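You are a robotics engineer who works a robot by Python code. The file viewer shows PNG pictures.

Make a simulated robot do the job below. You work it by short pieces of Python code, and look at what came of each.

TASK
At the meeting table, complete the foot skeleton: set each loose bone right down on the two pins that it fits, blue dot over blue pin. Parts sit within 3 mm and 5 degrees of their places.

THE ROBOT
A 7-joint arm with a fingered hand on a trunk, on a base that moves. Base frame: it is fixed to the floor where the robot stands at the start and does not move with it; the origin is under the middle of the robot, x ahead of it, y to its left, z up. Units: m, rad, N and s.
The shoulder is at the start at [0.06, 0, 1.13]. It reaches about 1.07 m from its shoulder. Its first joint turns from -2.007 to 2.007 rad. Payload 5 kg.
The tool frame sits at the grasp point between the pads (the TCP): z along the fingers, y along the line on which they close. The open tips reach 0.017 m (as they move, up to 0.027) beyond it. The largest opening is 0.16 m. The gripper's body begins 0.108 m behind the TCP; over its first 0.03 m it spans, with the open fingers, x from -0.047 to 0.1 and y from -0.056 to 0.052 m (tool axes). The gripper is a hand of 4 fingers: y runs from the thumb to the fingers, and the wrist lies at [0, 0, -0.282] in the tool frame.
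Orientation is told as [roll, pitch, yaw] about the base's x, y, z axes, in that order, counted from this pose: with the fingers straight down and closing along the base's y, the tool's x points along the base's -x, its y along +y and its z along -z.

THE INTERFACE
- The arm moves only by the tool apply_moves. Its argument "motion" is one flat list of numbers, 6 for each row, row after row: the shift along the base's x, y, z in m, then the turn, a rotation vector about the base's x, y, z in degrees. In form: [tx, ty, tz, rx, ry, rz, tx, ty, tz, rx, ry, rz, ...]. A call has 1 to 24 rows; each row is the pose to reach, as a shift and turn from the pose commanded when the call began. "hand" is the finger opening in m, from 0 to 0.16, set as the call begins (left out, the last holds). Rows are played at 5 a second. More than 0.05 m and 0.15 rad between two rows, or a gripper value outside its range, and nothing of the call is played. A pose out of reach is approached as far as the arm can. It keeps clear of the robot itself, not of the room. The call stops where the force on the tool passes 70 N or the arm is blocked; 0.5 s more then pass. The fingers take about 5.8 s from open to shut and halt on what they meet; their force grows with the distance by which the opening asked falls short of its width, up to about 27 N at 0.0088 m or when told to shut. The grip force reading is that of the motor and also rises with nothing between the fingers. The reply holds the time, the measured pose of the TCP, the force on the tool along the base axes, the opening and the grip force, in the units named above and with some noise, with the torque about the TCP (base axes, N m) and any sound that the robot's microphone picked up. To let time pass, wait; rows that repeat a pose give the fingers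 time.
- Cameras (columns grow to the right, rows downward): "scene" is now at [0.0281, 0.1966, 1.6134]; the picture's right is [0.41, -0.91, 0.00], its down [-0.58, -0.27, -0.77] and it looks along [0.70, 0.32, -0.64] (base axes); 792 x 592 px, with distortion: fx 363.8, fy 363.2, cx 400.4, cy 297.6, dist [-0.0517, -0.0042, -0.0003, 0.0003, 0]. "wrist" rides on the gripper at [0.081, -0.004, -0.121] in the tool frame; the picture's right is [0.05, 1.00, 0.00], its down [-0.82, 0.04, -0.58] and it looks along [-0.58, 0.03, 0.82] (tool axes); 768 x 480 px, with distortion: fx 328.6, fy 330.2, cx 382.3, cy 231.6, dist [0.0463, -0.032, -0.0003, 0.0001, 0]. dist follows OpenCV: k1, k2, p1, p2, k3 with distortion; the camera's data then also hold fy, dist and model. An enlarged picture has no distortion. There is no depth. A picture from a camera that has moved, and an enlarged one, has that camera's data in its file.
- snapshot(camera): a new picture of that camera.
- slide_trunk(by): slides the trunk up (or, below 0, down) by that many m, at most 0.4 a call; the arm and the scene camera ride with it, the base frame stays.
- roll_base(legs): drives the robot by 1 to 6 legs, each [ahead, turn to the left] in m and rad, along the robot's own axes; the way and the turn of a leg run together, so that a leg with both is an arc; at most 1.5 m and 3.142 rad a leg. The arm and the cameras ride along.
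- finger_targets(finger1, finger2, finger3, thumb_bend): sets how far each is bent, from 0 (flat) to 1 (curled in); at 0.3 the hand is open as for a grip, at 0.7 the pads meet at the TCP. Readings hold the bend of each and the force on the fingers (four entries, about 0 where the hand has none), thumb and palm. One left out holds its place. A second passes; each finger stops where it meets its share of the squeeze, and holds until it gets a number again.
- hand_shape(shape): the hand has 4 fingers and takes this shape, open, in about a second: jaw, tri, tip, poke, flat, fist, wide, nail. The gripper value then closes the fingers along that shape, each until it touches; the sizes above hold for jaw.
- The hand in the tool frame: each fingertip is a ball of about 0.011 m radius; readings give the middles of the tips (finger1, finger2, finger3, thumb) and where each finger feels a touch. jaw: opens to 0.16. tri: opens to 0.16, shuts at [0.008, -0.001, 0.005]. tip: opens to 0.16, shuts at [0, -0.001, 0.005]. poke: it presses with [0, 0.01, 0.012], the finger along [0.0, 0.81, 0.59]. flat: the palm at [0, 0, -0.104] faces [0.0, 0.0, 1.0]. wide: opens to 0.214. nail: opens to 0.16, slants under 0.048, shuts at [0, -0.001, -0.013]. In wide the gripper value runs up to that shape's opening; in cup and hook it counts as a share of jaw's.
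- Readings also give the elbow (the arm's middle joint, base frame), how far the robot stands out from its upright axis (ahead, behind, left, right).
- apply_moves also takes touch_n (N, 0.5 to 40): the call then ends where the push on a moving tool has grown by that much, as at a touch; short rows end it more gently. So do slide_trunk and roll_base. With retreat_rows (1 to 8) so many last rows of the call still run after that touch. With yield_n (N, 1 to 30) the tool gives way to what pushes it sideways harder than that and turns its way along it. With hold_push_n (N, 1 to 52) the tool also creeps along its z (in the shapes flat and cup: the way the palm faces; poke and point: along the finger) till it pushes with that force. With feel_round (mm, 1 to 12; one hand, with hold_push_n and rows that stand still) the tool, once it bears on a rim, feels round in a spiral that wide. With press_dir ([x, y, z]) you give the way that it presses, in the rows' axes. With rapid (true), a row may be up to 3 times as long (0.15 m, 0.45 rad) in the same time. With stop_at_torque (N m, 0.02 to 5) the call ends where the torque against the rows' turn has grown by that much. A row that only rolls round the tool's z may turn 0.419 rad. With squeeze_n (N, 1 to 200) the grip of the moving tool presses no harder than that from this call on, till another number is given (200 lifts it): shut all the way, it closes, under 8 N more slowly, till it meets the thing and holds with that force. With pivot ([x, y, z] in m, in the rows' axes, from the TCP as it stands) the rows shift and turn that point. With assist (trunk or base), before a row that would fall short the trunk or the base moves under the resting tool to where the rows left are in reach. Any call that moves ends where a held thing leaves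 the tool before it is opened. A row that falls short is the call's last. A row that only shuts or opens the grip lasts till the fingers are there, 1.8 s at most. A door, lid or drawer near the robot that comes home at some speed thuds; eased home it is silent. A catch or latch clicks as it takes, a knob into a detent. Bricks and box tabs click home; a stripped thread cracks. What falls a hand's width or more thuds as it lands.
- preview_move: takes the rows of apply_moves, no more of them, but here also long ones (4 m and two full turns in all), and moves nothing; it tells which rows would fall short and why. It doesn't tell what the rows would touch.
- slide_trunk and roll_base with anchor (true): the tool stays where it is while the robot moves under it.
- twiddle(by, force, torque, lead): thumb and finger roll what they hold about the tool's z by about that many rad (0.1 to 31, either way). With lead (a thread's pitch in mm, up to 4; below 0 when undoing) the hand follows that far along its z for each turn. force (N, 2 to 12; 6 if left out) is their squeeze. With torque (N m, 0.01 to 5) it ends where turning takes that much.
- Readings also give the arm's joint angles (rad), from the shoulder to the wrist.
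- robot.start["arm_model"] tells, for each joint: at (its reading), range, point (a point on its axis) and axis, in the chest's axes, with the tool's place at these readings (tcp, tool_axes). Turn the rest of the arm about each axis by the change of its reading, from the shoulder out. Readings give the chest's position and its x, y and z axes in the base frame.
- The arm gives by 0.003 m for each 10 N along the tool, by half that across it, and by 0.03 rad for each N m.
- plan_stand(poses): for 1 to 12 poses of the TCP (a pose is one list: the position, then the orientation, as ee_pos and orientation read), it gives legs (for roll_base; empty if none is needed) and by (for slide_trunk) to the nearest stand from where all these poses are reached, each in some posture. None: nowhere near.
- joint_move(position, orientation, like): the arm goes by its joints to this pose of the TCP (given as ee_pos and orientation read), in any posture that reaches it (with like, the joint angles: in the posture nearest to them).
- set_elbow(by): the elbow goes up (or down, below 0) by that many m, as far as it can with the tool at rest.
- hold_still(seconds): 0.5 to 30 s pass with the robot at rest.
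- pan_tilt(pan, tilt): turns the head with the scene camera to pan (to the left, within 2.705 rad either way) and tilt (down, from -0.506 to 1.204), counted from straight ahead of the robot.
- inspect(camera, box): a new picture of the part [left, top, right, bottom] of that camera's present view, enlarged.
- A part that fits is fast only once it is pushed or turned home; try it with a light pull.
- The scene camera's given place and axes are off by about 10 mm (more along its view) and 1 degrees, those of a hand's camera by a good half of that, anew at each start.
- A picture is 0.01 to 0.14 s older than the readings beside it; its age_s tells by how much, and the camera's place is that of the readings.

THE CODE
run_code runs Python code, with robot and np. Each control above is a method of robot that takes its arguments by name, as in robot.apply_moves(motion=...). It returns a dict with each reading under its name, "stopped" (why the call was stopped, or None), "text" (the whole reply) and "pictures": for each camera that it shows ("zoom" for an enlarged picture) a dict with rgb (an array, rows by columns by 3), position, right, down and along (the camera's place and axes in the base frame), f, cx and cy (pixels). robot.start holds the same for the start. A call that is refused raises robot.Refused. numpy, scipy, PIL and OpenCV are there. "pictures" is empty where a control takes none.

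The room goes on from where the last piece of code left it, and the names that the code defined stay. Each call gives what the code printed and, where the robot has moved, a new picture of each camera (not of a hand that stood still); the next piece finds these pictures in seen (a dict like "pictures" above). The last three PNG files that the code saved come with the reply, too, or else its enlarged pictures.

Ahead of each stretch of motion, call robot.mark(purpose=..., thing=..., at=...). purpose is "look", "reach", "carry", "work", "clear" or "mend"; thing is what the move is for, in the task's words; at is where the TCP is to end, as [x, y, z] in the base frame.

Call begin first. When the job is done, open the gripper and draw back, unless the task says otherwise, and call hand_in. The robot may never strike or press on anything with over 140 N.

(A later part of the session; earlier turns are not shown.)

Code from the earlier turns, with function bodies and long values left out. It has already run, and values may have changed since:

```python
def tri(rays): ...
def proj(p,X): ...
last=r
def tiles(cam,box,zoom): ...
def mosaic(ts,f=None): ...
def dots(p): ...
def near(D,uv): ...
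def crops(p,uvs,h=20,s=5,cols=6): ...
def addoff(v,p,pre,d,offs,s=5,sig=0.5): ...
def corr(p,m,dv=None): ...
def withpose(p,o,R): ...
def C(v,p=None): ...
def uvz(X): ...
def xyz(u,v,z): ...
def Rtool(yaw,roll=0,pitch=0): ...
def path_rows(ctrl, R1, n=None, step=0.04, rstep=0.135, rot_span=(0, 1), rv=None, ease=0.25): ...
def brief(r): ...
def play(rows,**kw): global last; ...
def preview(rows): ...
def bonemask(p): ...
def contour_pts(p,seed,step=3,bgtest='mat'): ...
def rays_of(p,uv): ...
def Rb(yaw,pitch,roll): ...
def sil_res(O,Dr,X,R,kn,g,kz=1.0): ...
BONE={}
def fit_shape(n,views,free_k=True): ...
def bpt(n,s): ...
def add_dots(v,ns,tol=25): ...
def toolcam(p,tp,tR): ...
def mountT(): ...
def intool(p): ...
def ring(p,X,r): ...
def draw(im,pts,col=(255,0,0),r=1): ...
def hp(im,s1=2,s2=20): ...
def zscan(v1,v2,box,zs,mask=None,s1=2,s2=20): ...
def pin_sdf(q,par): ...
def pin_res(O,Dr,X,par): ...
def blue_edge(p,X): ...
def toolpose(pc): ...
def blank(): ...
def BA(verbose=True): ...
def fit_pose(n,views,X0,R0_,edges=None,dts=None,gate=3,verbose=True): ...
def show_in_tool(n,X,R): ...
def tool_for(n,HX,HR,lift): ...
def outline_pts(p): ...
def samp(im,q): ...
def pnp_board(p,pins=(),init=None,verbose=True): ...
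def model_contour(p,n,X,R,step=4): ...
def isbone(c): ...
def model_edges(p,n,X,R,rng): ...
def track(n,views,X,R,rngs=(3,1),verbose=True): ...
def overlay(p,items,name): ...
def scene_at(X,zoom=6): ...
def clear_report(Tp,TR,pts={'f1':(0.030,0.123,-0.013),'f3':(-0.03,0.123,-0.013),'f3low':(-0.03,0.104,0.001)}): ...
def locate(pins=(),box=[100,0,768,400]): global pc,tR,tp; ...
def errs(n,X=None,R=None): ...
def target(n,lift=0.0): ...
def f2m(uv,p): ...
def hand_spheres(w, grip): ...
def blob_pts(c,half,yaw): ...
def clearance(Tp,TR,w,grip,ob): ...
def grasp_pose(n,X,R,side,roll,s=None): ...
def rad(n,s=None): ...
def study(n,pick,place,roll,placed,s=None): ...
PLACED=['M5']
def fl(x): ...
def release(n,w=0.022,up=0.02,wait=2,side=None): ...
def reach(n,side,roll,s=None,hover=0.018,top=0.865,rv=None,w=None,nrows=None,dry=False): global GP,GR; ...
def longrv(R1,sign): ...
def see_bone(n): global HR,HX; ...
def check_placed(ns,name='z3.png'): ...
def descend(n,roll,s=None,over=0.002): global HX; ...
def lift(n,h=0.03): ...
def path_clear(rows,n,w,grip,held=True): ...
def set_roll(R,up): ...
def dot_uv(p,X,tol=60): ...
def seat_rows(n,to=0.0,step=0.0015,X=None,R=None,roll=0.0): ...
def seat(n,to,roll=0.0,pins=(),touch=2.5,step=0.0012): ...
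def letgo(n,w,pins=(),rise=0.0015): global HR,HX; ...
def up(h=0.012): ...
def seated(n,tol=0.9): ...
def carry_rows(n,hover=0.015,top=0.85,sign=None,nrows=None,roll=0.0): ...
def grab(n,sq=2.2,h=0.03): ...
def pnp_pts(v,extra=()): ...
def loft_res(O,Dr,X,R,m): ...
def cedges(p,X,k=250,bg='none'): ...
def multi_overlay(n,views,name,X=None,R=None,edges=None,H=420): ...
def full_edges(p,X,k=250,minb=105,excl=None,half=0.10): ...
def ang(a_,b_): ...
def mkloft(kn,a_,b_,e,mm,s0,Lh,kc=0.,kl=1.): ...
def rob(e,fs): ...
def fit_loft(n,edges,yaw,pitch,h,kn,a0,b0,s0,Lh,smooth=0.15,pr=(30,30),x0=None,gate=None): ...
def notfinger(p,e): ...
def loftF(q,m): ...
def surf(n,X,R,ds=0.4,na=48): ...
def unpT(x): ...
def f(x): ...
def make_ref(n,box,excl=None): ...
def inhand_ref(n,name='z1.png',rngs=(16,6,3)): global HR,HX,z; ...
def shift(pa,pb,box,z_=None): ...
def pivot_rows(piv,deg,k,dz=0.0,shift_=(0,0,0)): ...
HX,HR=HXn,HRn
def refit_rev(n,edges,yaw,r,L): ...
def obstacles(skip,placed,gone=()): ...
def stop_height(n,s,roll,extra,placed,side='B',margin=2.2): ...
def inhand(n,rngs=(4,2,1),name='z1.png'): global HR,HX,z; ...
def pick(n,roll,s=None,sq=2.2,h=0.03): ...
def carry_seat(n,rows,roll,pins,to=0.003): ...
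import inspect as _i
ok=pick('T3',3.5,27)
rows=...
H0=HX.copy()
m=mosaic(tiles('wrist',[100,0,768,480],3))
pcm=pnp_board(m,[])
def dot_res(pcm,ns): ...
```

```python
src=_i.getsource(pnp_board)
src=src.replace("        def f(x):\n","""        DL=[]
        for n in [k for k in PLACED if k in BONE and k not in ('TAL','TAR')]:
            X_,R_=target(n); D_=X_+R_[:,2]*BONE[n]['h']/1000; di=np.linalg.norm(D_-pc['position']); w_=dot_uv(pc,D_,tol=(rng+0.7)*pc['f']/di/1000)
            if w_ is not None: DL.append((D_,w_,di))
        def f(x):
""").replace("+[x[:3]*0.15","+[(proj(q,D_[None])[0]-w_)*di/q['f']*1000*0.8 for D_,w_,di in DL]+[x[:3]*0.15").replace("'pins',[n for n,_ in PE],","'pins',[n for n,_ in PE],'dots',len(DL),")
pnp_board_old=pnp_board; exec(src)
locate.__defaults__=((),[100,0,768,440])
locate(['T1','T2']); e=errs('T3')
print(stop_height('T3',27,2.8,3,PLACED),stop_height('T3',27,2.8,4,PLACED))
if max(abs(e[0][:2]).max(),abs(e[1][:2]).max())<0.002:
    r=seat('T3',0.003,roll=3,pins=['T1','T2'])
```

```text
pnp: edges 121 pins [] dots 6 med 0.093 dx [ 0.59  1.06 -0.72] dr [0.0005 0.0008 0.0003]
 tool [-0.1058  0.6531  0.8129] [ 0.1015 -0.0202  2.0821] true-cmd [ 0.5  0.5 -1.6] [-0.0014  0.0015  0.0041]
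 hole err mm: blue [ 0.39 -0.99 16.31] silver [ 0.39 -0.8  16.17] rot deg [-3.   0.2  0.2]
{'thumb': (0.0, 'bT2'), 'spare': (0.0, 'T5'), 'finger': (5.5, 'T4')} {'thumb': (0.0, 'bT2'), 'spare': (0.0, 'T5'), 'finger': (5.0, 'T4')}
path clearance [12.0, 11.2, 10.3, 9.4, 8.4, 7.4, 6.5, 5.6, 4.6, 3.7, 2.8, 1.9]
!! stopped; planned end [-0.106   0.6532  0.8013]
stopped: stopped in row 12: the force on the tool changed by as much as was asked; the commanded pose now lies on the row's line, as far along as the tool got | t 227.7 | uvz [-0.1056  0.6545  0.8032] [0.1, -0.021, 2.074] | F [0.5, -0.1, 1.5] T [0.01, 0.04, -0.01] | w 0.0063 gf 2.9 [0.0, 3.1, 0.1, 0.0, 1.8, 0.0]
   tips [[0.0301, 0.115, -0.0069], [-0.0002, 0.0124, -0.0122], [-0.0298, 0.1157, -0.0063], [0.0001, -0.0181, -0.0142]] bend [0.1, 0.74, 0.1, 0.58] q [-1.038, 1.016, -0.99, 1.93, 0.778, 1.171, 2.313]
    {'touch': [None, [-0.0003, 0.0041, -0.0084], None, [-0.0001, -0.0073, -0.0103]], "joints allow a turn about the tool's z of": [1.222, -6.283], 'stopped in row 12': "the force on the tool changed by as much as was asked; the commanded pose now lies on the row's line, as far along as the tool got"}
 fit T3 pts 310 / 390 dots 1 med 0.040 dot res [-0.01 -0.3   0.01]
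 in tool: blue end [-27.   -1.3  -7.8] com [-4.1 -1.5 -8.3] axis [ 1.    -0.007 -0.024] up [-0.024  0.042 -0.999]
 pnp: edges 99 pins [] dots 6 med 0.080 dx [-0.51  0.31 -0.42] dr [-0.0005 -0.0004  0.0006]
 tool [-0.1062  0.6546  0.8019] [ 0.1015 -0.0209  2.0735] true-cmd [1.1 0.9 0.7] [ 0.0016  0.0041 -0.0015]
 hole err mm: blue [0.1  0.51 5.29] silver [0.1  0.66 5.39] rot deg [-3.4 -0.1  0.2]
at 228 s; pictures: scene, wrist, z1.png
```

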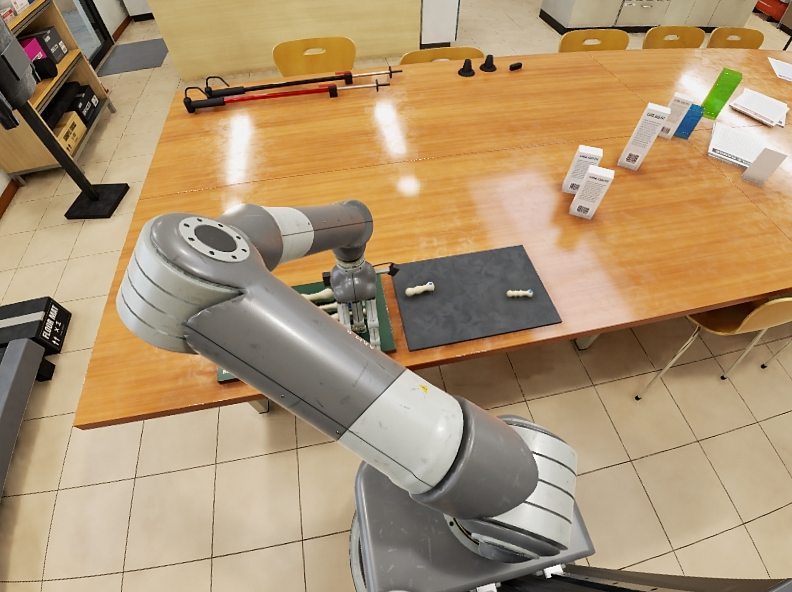

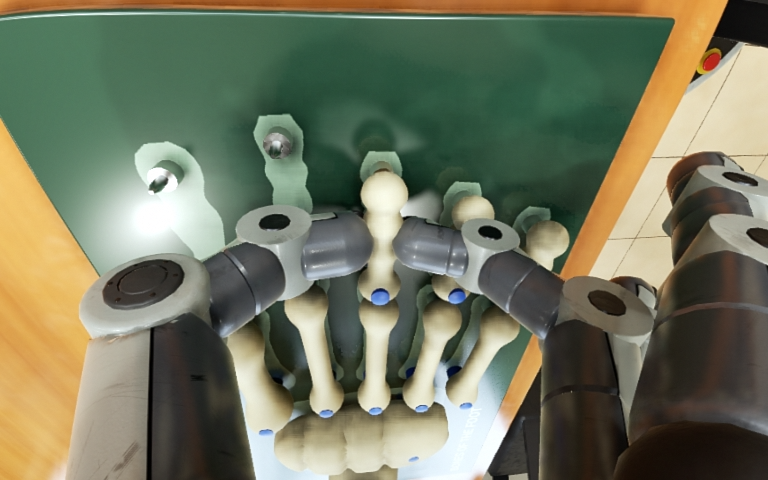

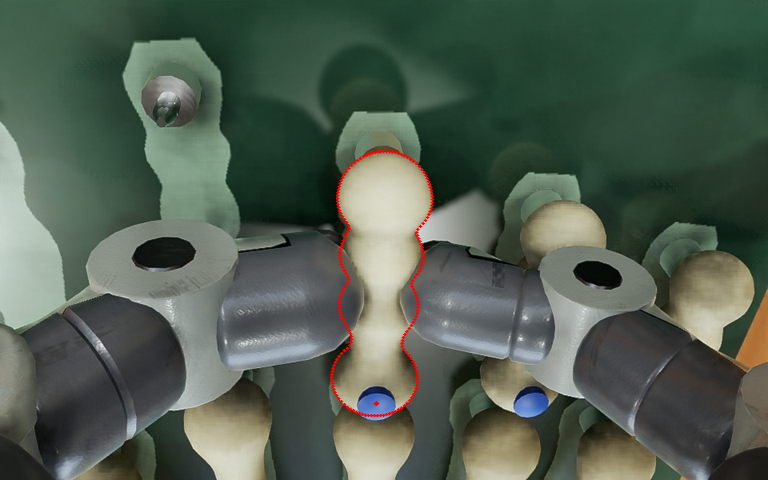

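```python
r=letgo('T3',0.017,['T1','T2'],rise=0.0015)
if seated('T3',1.3):
    PLACED.append('T3'); up(0.02)
    dot_res(pnp_board(mosaic(tiles('wrist',[100,0,768,440],3))),['M1','M2','M3','M4','M5','T3','T4','T5']); blank()
```

```text
stopped: None | t 229.4 | uvz [-0.1055  0.6543  0.8023] [0.1, -0.021, 2.074] | F [-1.1, 0.2, -0.1] T [0.02, 0.02, 0.0] | w 0.0168 gf 0.1 [0.0, 0.0, 0.0, 0.0, 0.1, 0.0]
   tips [[0.0298, 0.1151, -0.0085], [-0.0004, 0.0184, -0.0115], [-0.0297, 0.1154, -0.0079], [0.0003, -0.0221, -0.014]] bend [0.09, 0.71, 0.09, 0.56] q [-1.04, 1.016, -0.991, 1.93, 0.778, 1.171, 2.313]
    {"joints allow a turn about the tool's z of": [1.222, -6.283]}
 pnp: edges 94 pins [] dots 6 med 0.079 dx [0.07 1.12 0.6 ] dr [ 0.0001  0.0008 -0.0013]
 tool [-0.1064  0.6548  0.8029] [ 0.1009 -0.0207  2.0733] true-cmd [ 1.2  1.2 -2.1] [ 0.0017  0.0034 -0.0018]
 fit T3 pts 369 / 469 dots 1 med 0.036 dot res [-0.01 -0.24  0.  ]
 in tool: blue end [-26.3  -1.1  -1.4] com [-3.4 -1.1 -2. ] axis [ 1.    -0.001 -0.026] up [-0.026  0.107 -0.994]
 hole err mm: blue [ 0.41  0.28 -0.12] silver [0.41 0.14 0.13] rot deg [ 0.4 -0.3 -0.2]
stopped: None | t 230.3 | uvz [-0.1053  0.653   0.8244] [0.098, -0.021, 2.074] | F [0.9, 0.3, -0.4] T [-0.01, 0.03, -0.02] | w 0.0168 gf 0.0 [0.1, 0.0, 0.1, 0.0, 0.1, 0.0]
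   tips [[0.029, 0.1231, -0.0143], [-0.0001, 0.0197, -0.0123], [-0.0308, 0.122, -0.0135], [0.0004, -0.0212, -0.0137]] bend [0.03, 0.71, 0.03, 0.57] q [-1.058, 0.979, -1.021, 1.939, 0.733, 1.196, 2.325]
    {"joints allow a turn about the tool's z of": [1.222, -6.283]}
  dot skipped, area ratio 0.05
 pnp: edges 122 pins [] dots 6 med 0.083 dx [ 0.1   1.51 -0.57] dr [-0.0004 -0.0005  0.0002]
M1 [ 0.01 -0.41] [ 514.7761 1216.6068]
M2 [-0.39 -0.14] [ 679.5394 1168.5561]
M3 [0.21 0.14] [ 815.3888 1163.6272]
M4 [0.23 0.06] [ 943.7106 1158.8973]
M5 [0.35 0.23] [1067.1096 1154.5565]
T3 [-0.17 -0.05] [828.1324 801.4911]
  dot skipped, area ratio 0.05
T4 None None
T5 None None
at 230 s; pictures: scene, wrist, z1.png, n.png
```

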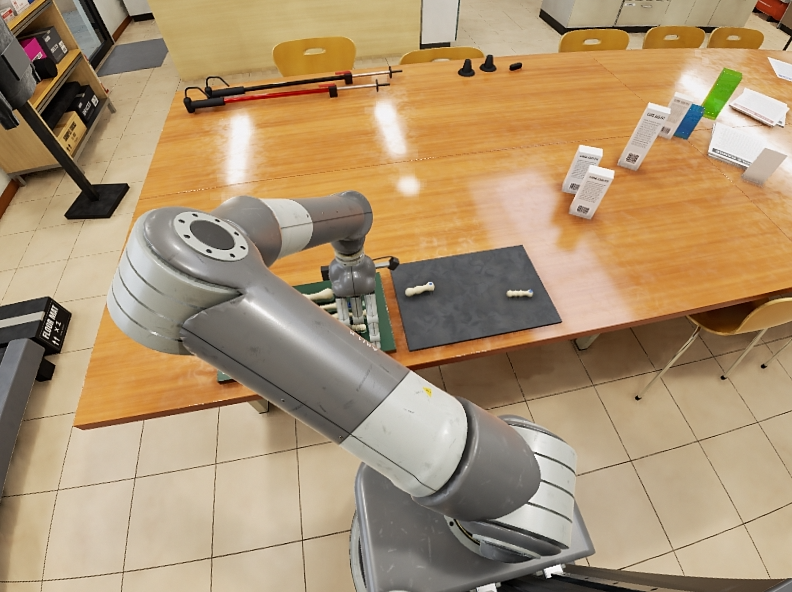

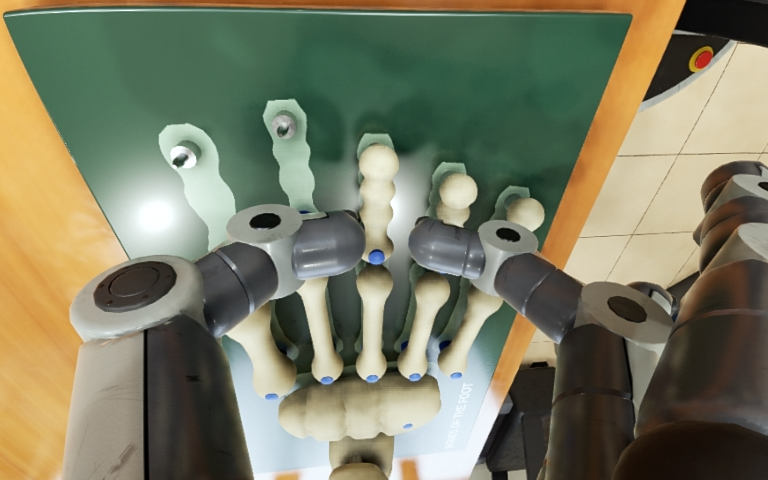

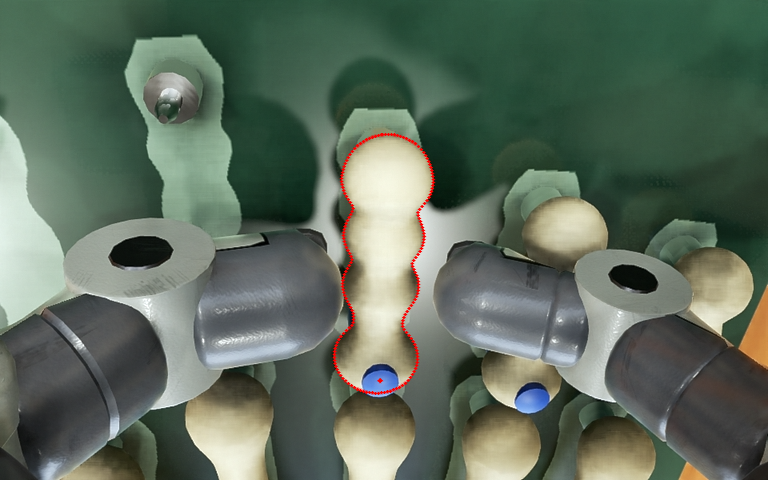

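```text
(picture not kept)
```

```python
for s in (13,22,26,30,34): print(s, round(rad('T2',s),2), stop_height('T2',s,4.5,3.5,PLACED), stop_height('T2',s,3.5,3.5,PLACED))
rows=reach('T2','A',5,s=30,top=0.87,hover=0.02,rv=+1,dry=True); print(len(rows)); print(np.round(rows,3)); preview(rows); path_clear(rows,'T2',26,False)
```

```text
13 5.61 {'thumb': (0.0, 'sT1'), 'spare': (3.0, 'T5'), 'finger': (4.0, 'T3')} {'thumb': (0.0, 'sT1'), 'finger': (5.0, 'T3'), 'spare': (5.0, 'T5')}
22 8.18 {'thumb': (0.0, 'sT1'), 'spare': (3.5, 'T5'), 'finger': (4.5, 'T3')} {'thumb': (0.0, 'sT1'), 'finger': (5.5, 'T3'), 'spare': (6.0, 'T5')}
26 7.79 {'thumb': (0.0, 'sT1'), 'spare': (3.0, 'T5'), 'finger': (4.5, 'T3')} {'thumb': (0.0, 'sT1'), 'finger': (5.5, 'T3'), 'spare': (5.5, 'T5')}
30 6.02 {'finger': (3.0, 'T3'), 'thumb': (4.0, 'sT1'), 'spare': (4.5, 'T5')} {'thumb': (3.5, 'sT1'), 'finger': (4.0, 'T3'), 'spare': (6.5, 'T5')}
34 7.15 {'finger': (4.5, 'T3'), 'spare': (4.5, 'T5'), 'thumb': (7.0, 'sT1')} {'finger': (5.5, 'T3'), 'thumb': (6.5, 'sT1'), 'spare': (7.0, 'T5')}
24
[[  0.     -0.      0.002   0.018  -0.011   2.028]
 [  0.001  -0.001   0.008   0.072  -0.045   8.1  ]
 [  0.003  -0.006   0.016   0.142  -0.088  15.889]
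 [  0.009  -0.015   0.024   0.211  -0.132  23.678]
 [  0.017  -0.029   0.03    0.281  -0.175  31.467]
 [  0.027  -0.047   0.035   0.35   -0.218  39.256]
 [  0.04   -0.069   0.038   0.42   -0.262  47.045]
 [  0.054  -0.093   0.04    0.489  -0.305  54.834]
 [  0.068  -0.117   0.041   0.559  -0.348  62.623]
 [  0.082  -0.141   0.042   0.628  -0.392  70.412]
 [  0.096  -0.166   0.042   0.698  -0.435  78.201]
 [  0.11   -0.19    0.042   0.767  -0.478  85.99 ]
 [  0.124  -0.214   0.041   0.837  -0.522  93.779]
 [  0.138  -0.238   0.04    0.906  -0.565 101.568]
 [  0.152  -0.262   0.038   0.976  -0.608 109.357]
 [  0.166  -0.286   0.036   1.045  -0.652 117.145]
 [  0.18   -0.31    0.032   1.115  -0.695 124.934]
 [  0.192  -0.331   0.025   1.184  -0.738 132.723]
 [  0.201  -0.347   0.015   1.254  -0.782 140.512]
 [  0.207  -0.358   0.003   1.323  -0.825 148.301]
 [  0.211  -0.364  -0.009   1.393  -0.868 156.09 ]
 [  0.212  -0.366  -0.019   1.462  -0.912 163.879]
 [  0.212  -0.366  -0.025   1.516  -0.946 169.951]
 [  0.212  -0.366  -0.026   1.534  -0.957 171.979]]
every row is in reach
fingertips at the last pose, as now bent (base frame): [[0.82, 0.132, 0.822], [0.734, 0.067, 0.811], [0.841, 0.075, 0.821], [0.697, 0.053, 0.81]]
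path clearance [20.7, 25.9, 33.0, 39.5, 44.4, 50.9, 61.8, 75.1, 78.9, 76.7, 80.8, 83.2, 86.7, 96.4, 99, 99, 99, 99, 99, 99, 99, 99, 99, 99]
at 230 s; pictures: scene, wrist
```

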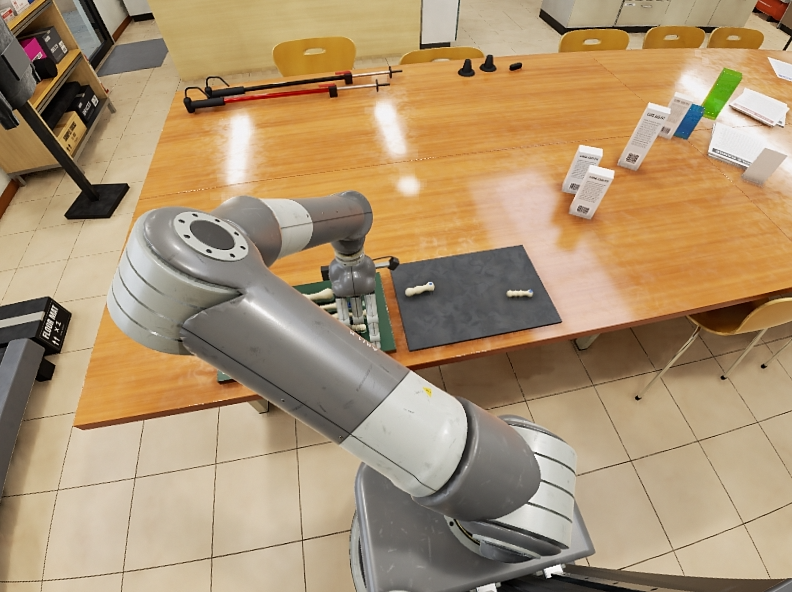

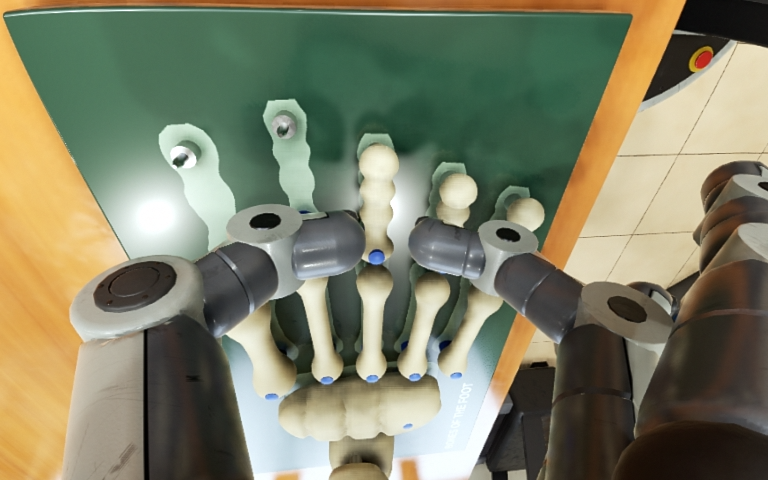

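```python
print(stop_height('T2',29,4.5,3.5,PLACED), rad('T2',29))
r=reach('T2','A',5,s=29,top=0.87,hover=0.02,rv=+1,w=0.026); see_bone('T2')
```

```text
{'finger': (3.0, 'T3'), 'thumb': (3.5, 'sT1'), 'spare': (4.0, 'T5')} 6.243823996390549
stopped: None | t 235.5 | uvz [0.3191 0.6464 0.7982] [0.082, -0.001, -1.207] | F [0.3, 1.2, 0.1] T [0.0, 0.01, 0.06] | w 0.0232 gf 0.0 [0.0, 0.0, 0.0, 0.0, 0.1, 0.0]
   tips [[0.0303, 0.125, -0.0148], [0.0, 0.0238, -0.0112], [-0.0296, 0.1243, -0.0144], [0.0002, -0.0245, -0.0128]] bend [0.02, 0.69, 0.02, 0.54] q [0.445, 0.709, -0.157, 1.915, 0.161, 0.538, -0.784]
    {"joints allow a turn about the tool's z of": [4.712, -3.142]}
 in tool: blue end [-29.   -2.7  11.5] com [-3.  -2.7 11.7] axis [ 1.    -0.001  0.007] up [ 0.007  0.096 -0.995]
 fit T2 pts 571 / 584 dots 1 med 0.050 dot res [0. 0. 0.]
 in tool: blue end [-27.9  -1.9  10.7] com [-1.9 -1.9 11. ] axis [1.    0.001 0.01 ] up [ 0.01   0.087 -0.996]
at 235 s; pictures: scene, wrist, z1.png
```

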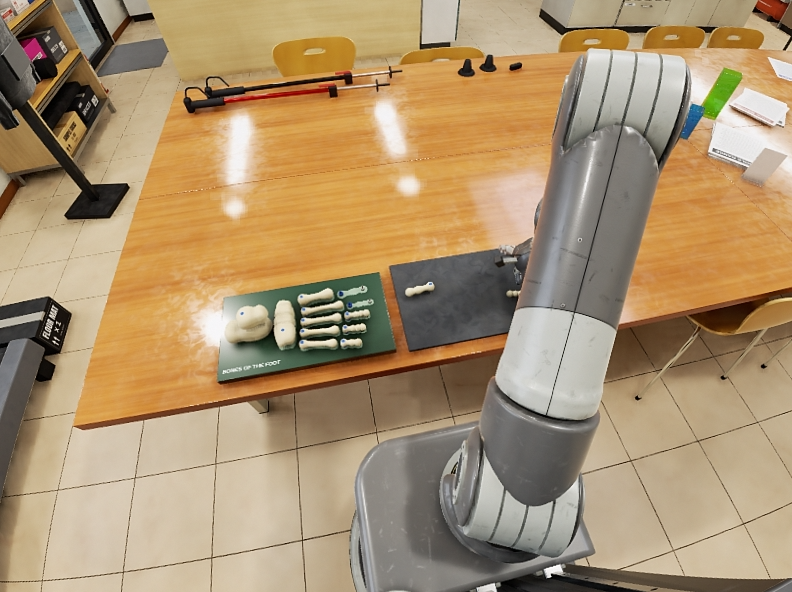

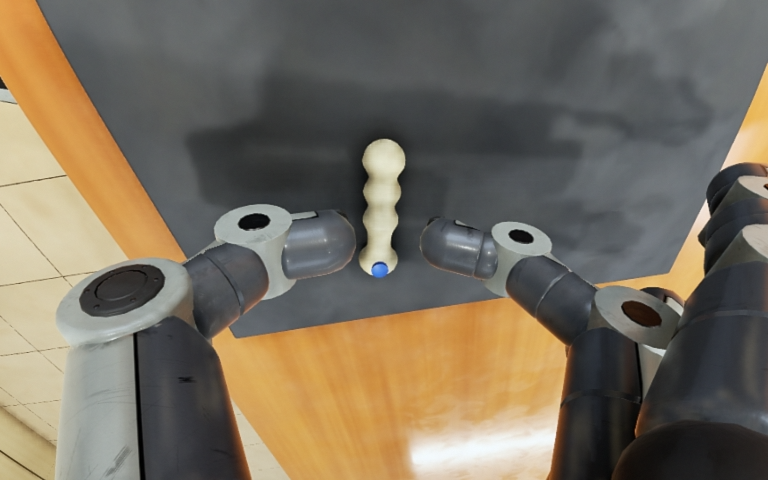

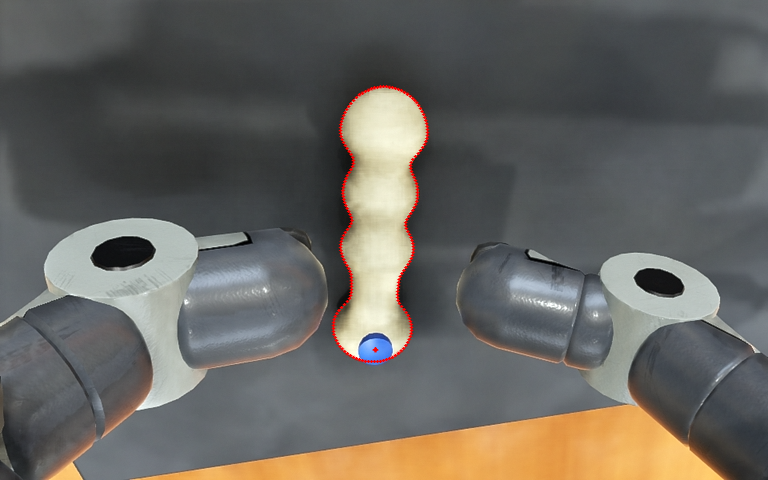

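```python
ok=pick('T2',5,29); print(ok)
if ok:
    rows=carry_rows('T2',top=0.872,hover=0.018,roll=3.5,sign=-1); print(len(rows)); preview(rows); path_clear(rows,'T2',last['gripper_width']*1000,True)
```

```text
!! stopped; planned end [0.3172 0.6471 0.7773]
stopped: stopped in row 6: the force on the tool changed by as much as was asked; the commanded pose now lies on the row's line, as far along as the tool got | t 237.3 | uvz [0.319  0.6477 0.7792] [0.083, 0.0, -1.207] | F [0.9, 0.2, 1.7] T [-0.03, 0.0, 0.01] | w 0.0256 gf 0.0 [0.0, 0.1, 0.0, 0.1, 0.3, 0.0]
   tips [[0.0303, 0.125, -0.0148], [0.0, 0.0238, -0.0112], [-0.0296, 0.1243, -0.0144], [-0.0001, -0.0259, -0.0143]] bend [0.02, 0.69, 0.02, 0.54] q [0.452, 0.747, -0.143, 1.906, 0.18, 0.501, -0.777]
    {"joints allow a turn about the tool's z of": [4.712, -3.142], 'stopped in row 6': "the force on the tool changed by as much as was asked; the commanded pose now lies on the row's line, as far along as the tool got"}
 fit T2 pts 572 / 600 dots 1 med 0.055 dot res [0.   0.04 0.  ]
 in tool: blue end [-29.6  -1.1  -7.3] com [-3.6 -1.2 -7.1] axis [ 1.    -0.002  0.009] up [ 0.01   0.09  -0.996]
depth short by mm 1.16
False
at 237 s; pictures: scene, wrist, z1.png
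```

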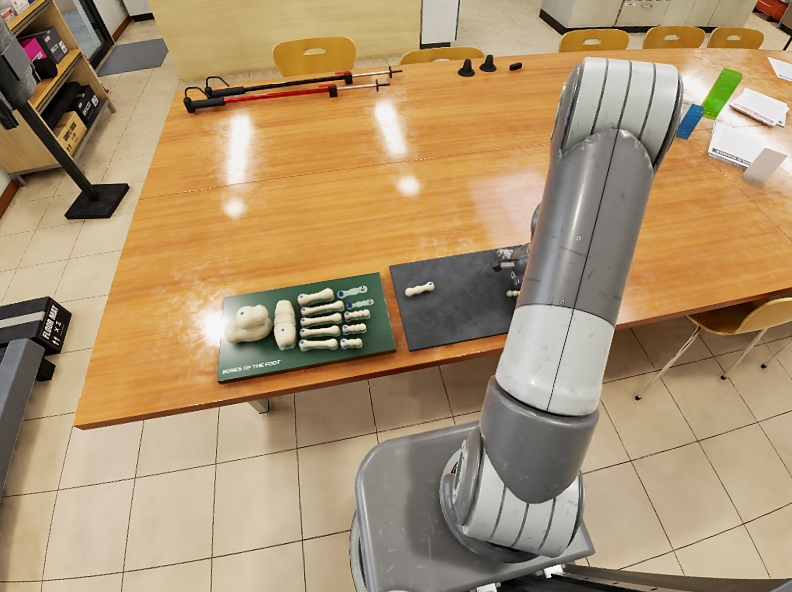

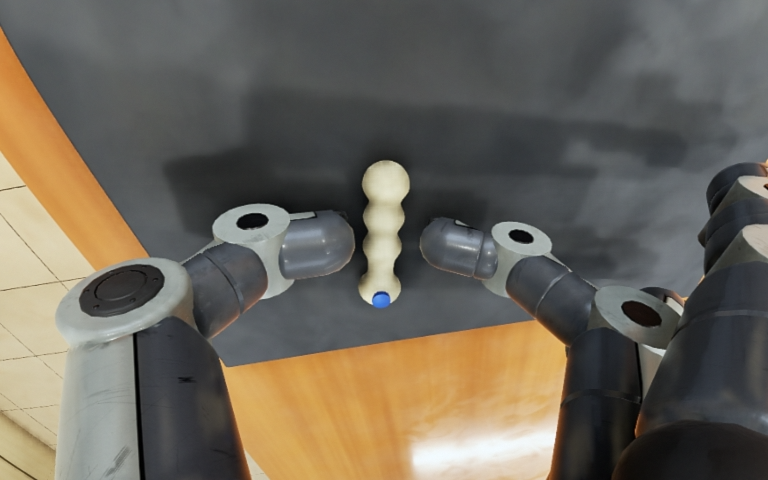

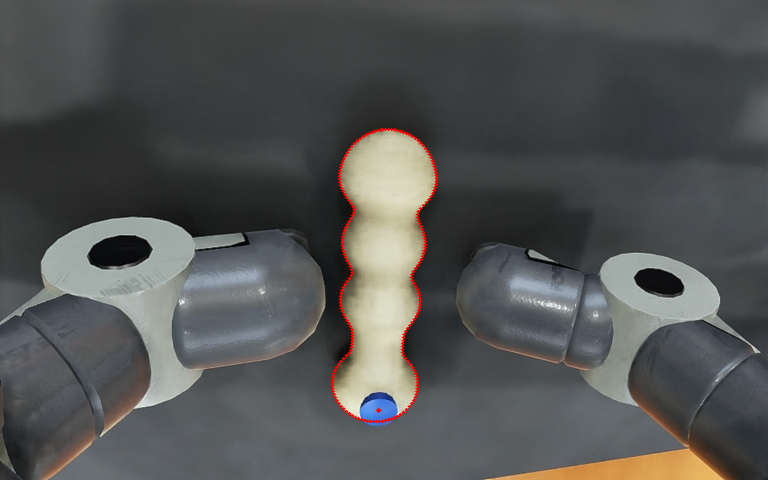

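```python
def grab2(n,dz,sq=2.2,h=0.03):
    r=play([[0,0,-dz,0,0,0]]*5,hand=0.0,squeeze_n=sq); inhand(n)
    if min(r['finger forces'][1],r['finger forces'][4])<1.2 or r['gripper_width']<0.0045: print('poor grip'); return False
    lift(n,h); return True
ok=grab2('T2',0.0009); print(ok)
if ok:
    rows=carry_rows('T2',top=0.872,hover=0.018,roll=3.5,sign=-1); print(len(rows)); preview(rows); path_clear(rows,'T2',last['gripper_width']*1000,True)
```

```text
stopped: None | t 239.4 | uvz [0.319  0.6474 0.7788] [0.083, 0.0, -1.207] | F [-0.4, 0.8, 1.0] T [0.0, 0.0, 0.02] | w 0.0059 gf 1.5 [0.0, 1.9, 0.0, 0.0, 1.9, 0.1]
   tips [[0.0299, 0.1152, -0.0071], [-0.0005, 0.0121, -0.011], [-0.0303, 0.1145, -0.007], [0.0001, -0.0173, -0.0146]] bend [0.1, 0.73, 0.1, 0.58] q [0.452, 0.747, -0.143, 1.908, 0.18, 0.499, -0.778]
    {'mean force': [-0.25, -0.07, 0.56], 'touch': [None, [0.0003, 0.0044, -0.0083], None, [-0.0004, -0.0081, -0.0089]], "joints allow a turn about the tool's z of": [4.712, -3.142]}
 fit T2 pts 404 / 467 dots 1 med 0.046 dot res [0.   0.03 0.  ]
 in tool: blue end [-29.5  -1.2  -7.8] com [-3.5 -1.2 -7.6] axis [ 1.    -0.001  0.009] up [ 0.009  0.083 -0.996]
stopped: None | t 240.5 | uvz [0.3174 0.648  0.8091] [0.085, 0.0, -1.207] | F [0.1, -0.4, 0.3] T [-0.01, -0.01, 0.02] | w 0.0059 gf 2.3 [0.1, 1.5, 0.1, 0.1, 1.5, 0.0]
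   tips [[0.03, 0.1132, -0.0055], [-0.0005, 0.0121, -0.011], [-0.0303, 0.1145, -0.007], [0.0001, -0.0173, -0.0146]] bend [0.11, 0.73, 0.1, 0.58] q [0.436, 0.688, -0.162, 1.918, 0.148, 0.559, -0.777]
    {'touch': [None, [0.0001, 0.0038, -0.0078], None, [-0.0002, -0.0081, -0.0089]], "joints allow a turn about the tool's z of": [4.712, -3.142]}
 fit T2 pts 458 / 512 dots 1 med 0.049 dot res [ 0.01  0.21 -0.  ]
 in tool: blue end [-29.5  -1.3  -7.4] com [-3.5 -1.3 -7.4] axis [ 1.    -0.001  0.   ] up [ 0.     0.088 -0.996]
True
24
every row is in reach
fingertips at the last pose, as now bent (base frame): [[0.466, 0.35, 0.838], [0.536, 0.43, 0.828], [0.433, 0.4, 0.839], [0.561, 0.446, 0.826]]
path clearance [99, 99, 99, 99, 99, 99, 99, 99, 99, 95.0, 84.2, 78.5, 77.4, 74.3, 75.9, 83.6, 75.7, 65.1, 54.2, 40.8, 29.7, 21.8, 17.1, 15.4]
at 241 s; pictures: scene, wrist, z1.png
```

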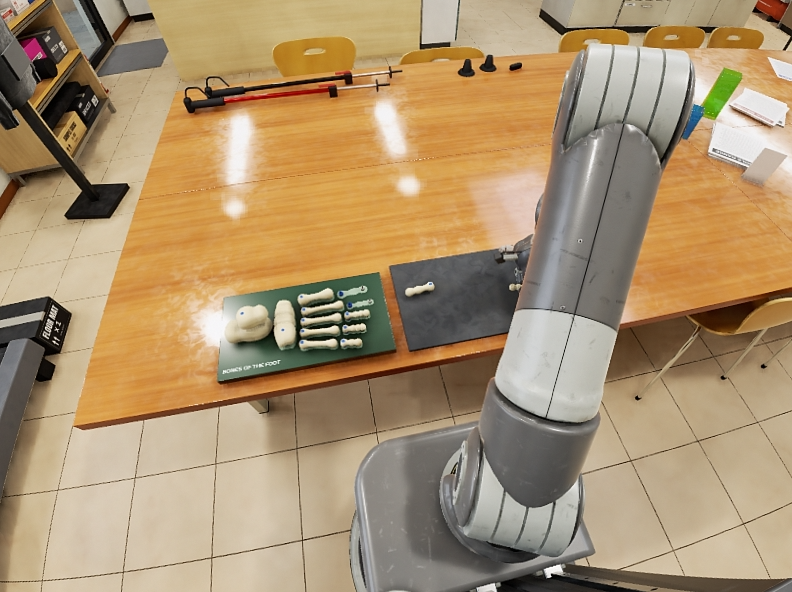

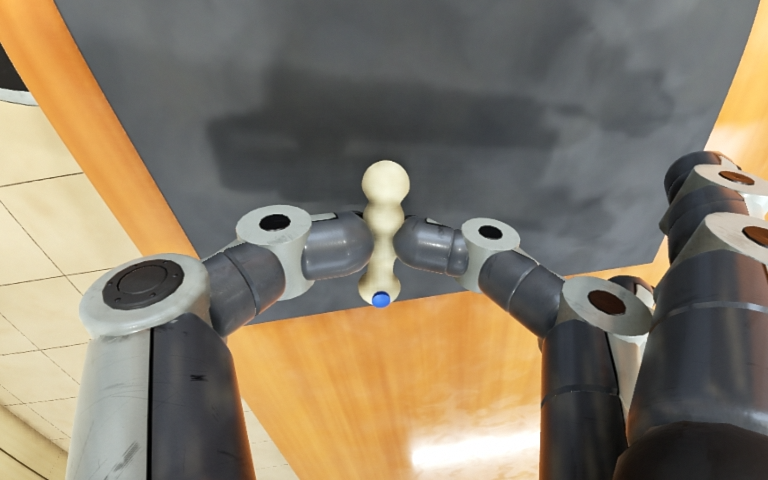

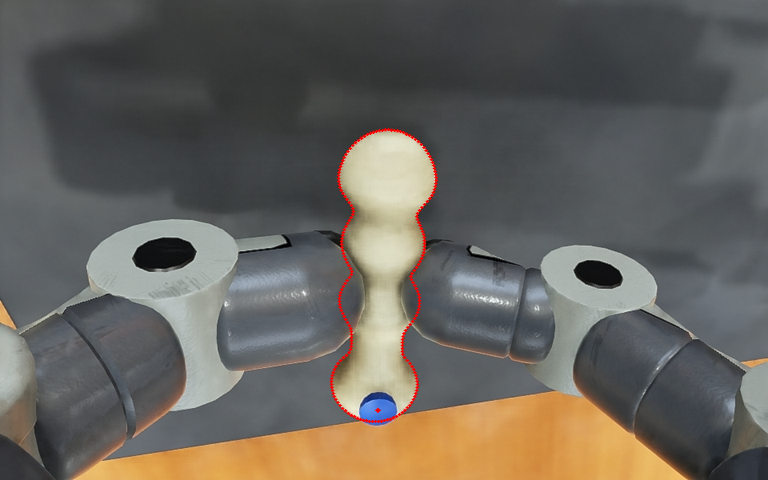

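```python
H0=HX.copy(); r=play(rows); inhand('T2'); locate(['T1']); e=errs('T2'); print((HX-H0)*1000)
rows=seat_rows('T2',0.003,roll=3.5,step=0.0012); path_clear(rows,'T2',last['gripper_width']*1000,True)
```

```text
stopped: None | t 245.7 | uvz [-0.0931  0.6931  0.8149] [0.149, 0.0, 2.141] | F [0.5, -0.3, -0.2] T [0.0, -0.01, 0.03] | w 0.0065 gf 2.3 [0.0, 1.8, 0.1, 0.1, 2.0, 0.1]
   tips [[0.03, 0.1132, -0.0055], [-0.0005, 0.0125, -0.0125], [-0.03, 0.1139, -0.0073], [0.0001, -0.0173, -0.0146]] bend [0.11, 0.74, 0.11, 0.58] q [-0.948, 1.056, -0.99, 1.766, 0.632, 1.299, 2.286]
    {'touch': [None, [0.0001, 0.0032, -0.0093], None, [-0.0007, -0.0087, -0.009]], "joints allow a turn about the tool's z of": [1.222, -6.283]}
 fit T2 pts 375 / 448 dots 1 med 0.060 dot res [ 0.    0.06 -0.  ]
 in tool: blue end [-29.6  -1.5  -7.5] com [-3.6 -1.5 -7.5] axis [ 1.    -0.001  0.004] up [ 0.004  0.047 -0.999]
 pnp: edges 117 pins [] dots 6 med 0.078 dx [ 0.16  1.87 -0.72] dr [ 0.0008 -0.0007 -0.0016]
 tool [-0.0931  0.693   0.8147] [0.148  0.0005 2.1402] true-cmd [ 2.2  0.6 -1. ] [ 0.0006 -0.001   0.0019]
 hole err mm: blue [ 1.16  0.36 17.18] silver [ 1.16  0.4  17.01] rot deg [-5.8  0.2  0.1]
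[-0.1862 -0.2162 -0.1744]
path clearance [14.0, 11.5, 10.3, 9.2, 8.0, 6.8, 5.7, 4.5, 3.3, 2.2, 1.1, -0.1]
at 246 s; pictures: scene, wrist, z1.png
```

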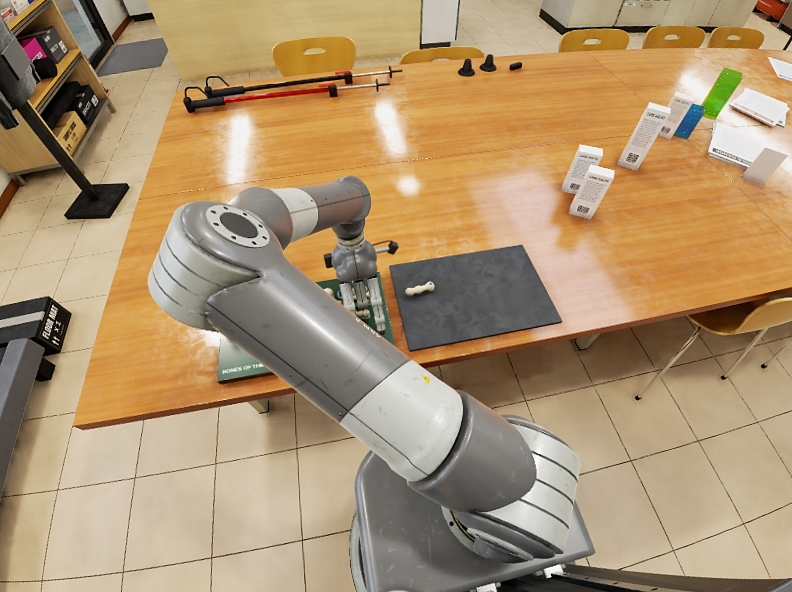

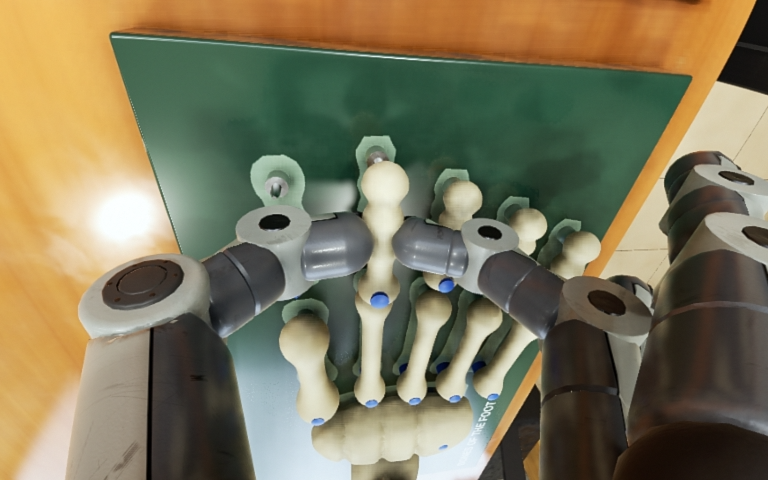

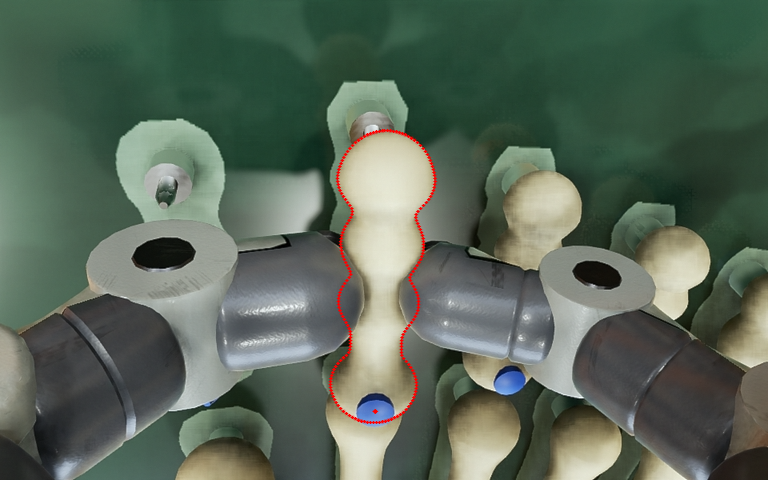

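```python
print(stop_height('T2',29.6,2.7,4.2,PLACED))
r=seat('T2',0.004,roll=4.2,pins=['T1'])
```

```text
{'thumb': (3.5, 'sT1'), 'finger': (4.0, 'T3'), 'spare': (7.0, 'T5')}
path clearance [14.2, 12.6, 11.6, 10.5, 9.3, 8.1, 6.9, 5.7, 4.6, 3.4, 2.2]
stopped: None | t 248.2 | uvz [-0.0943  0.691   0.8019] [0.125, 0.007, 2.141] | F [0.7, 0.8, -0.2] T [-0.03, 0.08, -0.04] | w 0.0068 gf 2.1 [0.0, 1.9, 0.3, 0.0, 2.3, 0.1]
   tips [[0.03, 0.1132, -0.0055], [-0.0005, 0.0125, -0.0125], [-0.03, 0.1139, -0.0073], [0.0001, -0.0173, -0.0146]] bend [0.11, 0.74, 0.11, 0.58] q [-0.96, 1.073, -0.981, 1.785, 0.684, 1.248, 2.288]
    {'touch': [None, [0.0003, 0.0035, -0.009], [-0.0281, 0.1125, 0.0034], [0.0001, -0.0079, -0.0091]], "joints allow a turn about the tool's z of": [1.222, -6.283]}
 fit T2 pts 366 / 445 dots 1 med 0.057 dot res [0.   0.02 0.  ]
 in tool: blue end [-29.3  -1.7  -6.8] com [-3.3 -1.6 -7.7] axis [ 0.999  0.002 -0.034] up [-0.034  0.076 -0.997]
  dot skipped, area ratio 0.06
 pnp: edges 104 pins [] dots 5 med 0.069 dx [-0.55  1.83 -0.4 ] dr [ 0.001  -0.0006 -0.0012]
 tool [-0.0953  0.6918  0.8009] [0.1254 0.0057 2.1411] true-cmd [ 1.1  1.2 -1.6] [-0.0042  0.0026  0.0037]
 hole err mm: blue [-0.56 -0.47  2.52] silver [-0.6  -0.26  4.58] rot deg [-2.8 -2.3  0.2]
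at 248 s; pictures: scene, wrist, z1.png
```

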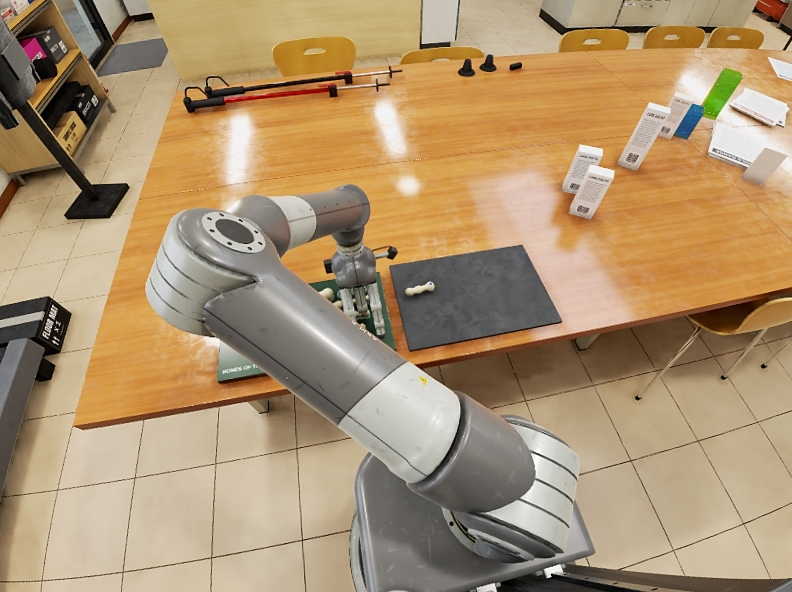

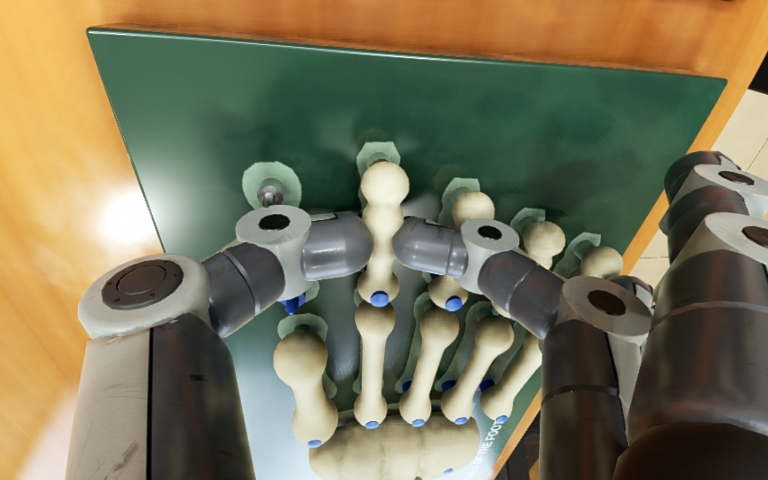

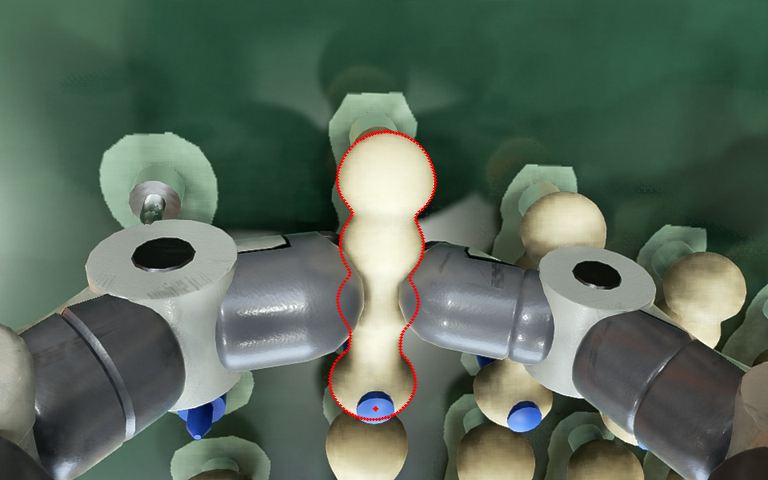

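```python
r=letgo('T2',0.017,['T1'],rise=0.002)
if seated('T2',1.3):
    PLACED.append('T2'); up(0.02)
    dot_res(pnp_board(mosaic(tiles('wrist',[100,0,768,440],3))),['M1','M2','M3','M4','M5','T2','T3','T4','T5']); blank()
```

```text
stopped: None | t 249.9 | uvz [-0.0942  0.691   0.8048] [0.125, 0.007, 2.141] | F [-0.5, -0.2, 0.0] T [0.02, 0.0, 0.01] | w 0.0152 gf 0.2 [0.0, 0.2, 0.0, 0.1, 0.0, 0.0]
   tips [[0.0302, 0.117, -0.0075], [-0.0008, 0.0187, -0.0103], [-0.0295, 0.119, -0.0102], [-0.0001, -0.022, -0.0138]] bend [0.07, 0.71, 0.07, 0.56] q [-0.962, 1.068, -0.984, 1.787, 0.681, 1.25, 2.288]
    {"joints allow a turn about the tool's z of": [1.222, -6.283]}
  dot skipped, area ratio 0.65
  dot skipped, area ratio 0.49
  dot skipped, area ratio 0.65
  dot skipped, area ratio 0.48
  dot skipped, area ratio 0.65
 pnp: edges 93 pins ['T1'] dots 5 med 0.082 dx [0.15 0.61 0.34] dr [ 0.0008 -0.0008 -0.001 ]
 tool [-0.095   0.6918  0.8036] [0.1242 0.0061 2.1411] true-cmd [ 1.3  0.9 -0.9] [-0.0039  0.0014  0.0037]
 fit T2 pts 467 / 573 dots 1 med 0.067 dot res [0.   0.02 0.  ]
 in tool: blue end [-29.   -2.1  -1.3] com [-3.  -2.2 -0.9] axis [ 1.    -0.003  0.016] up [ 0.016  0.134 -0.991]
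 hole err mm: blue [-0.24 -0.36 -0.31] silver [-0.24 -0.22 -0.84] rot deg [0.6 0.6 0.1]
stopped: None | t 250.8 | uvz [-0.0936  0.6913  0.8245] [0.125, 0.007, 2.141] | F [0.3, 0.5, 0.2] T [0.0, -0.01, 0.01] | w 0.0156 gf 0.1 [0.0, 0.1, 0.0, 0.0, 0.1, 0.1]
   tips [[0.0304, 0.1223, -0.0122], [-0.0008, 0.0187, -0.0103], [-0.0296, 0.1246, -0.015], [-0.0001, -0.022, -0.0138]] bend [0.03, 0.71, 0.02, 0.56] q [-0.976, 1.033, -1.009, 1.794, 0.641, 1.274, 2.293]
    {"joints allow a turn about the tool's z of": [1.222, -6.283]}
 pnp: edges 85 pins [] dots 7 med 0.078 dx [0.45 2.4  0.23] dr [ 0.0014 -0.0014 -0.0013]
M1 [-0.03 -0.44] [ 644.2444 1244.5304]
M2 [-0.34 -0.16] [ 802.1284 1198.6661]
M3 [0.29 0.16] [ 929.5367 1195.4668]
M4 [0.3  0.12] [1048.3002 1192.4653]
M5 [0.44 0.36] [1161.0508 1189.8872]
T2 [ 0.35 -0.21] [819.7699 814.3234]
T3 [-0.38  0.89] [1015.8736  854.4764]
T4 None None
T5 None None
at 251 s; pictures: scene, wrist, z1.png, n.png
```

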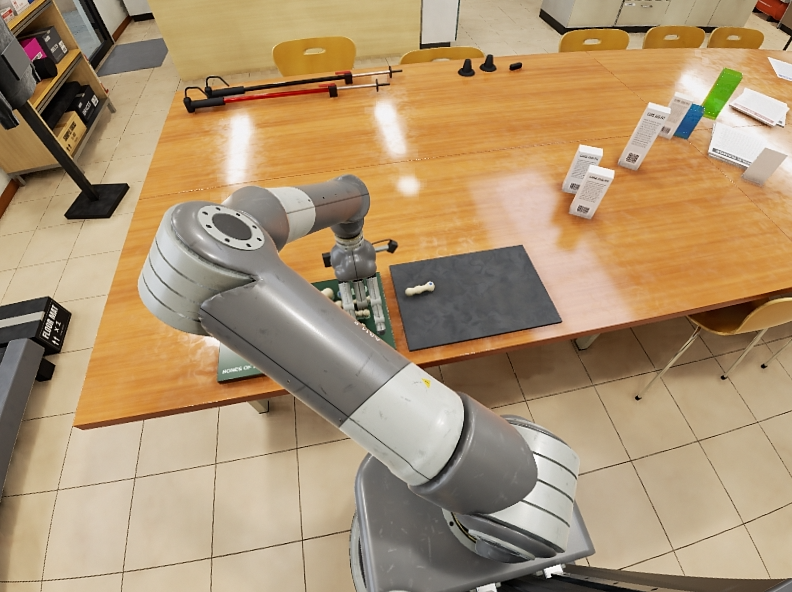

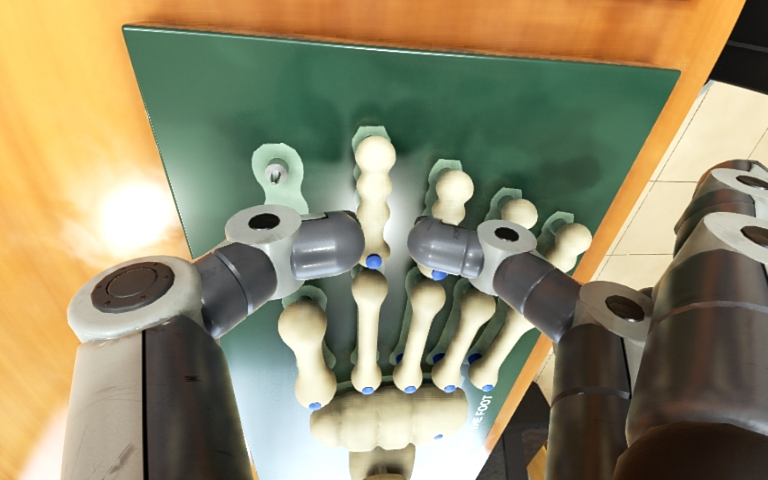

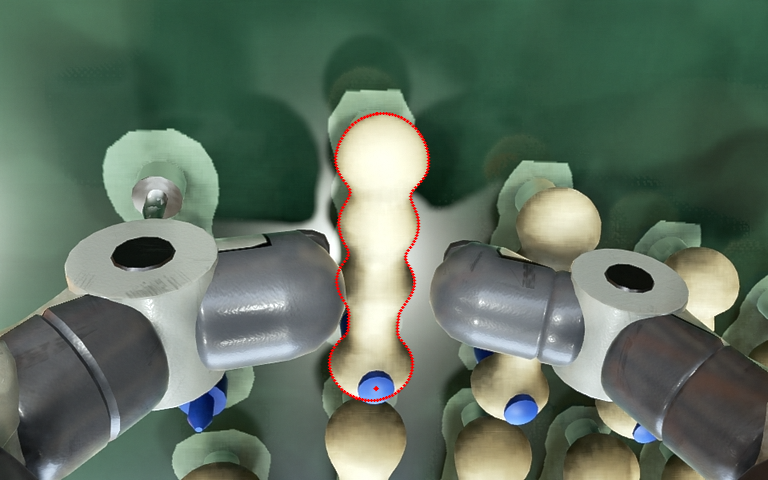

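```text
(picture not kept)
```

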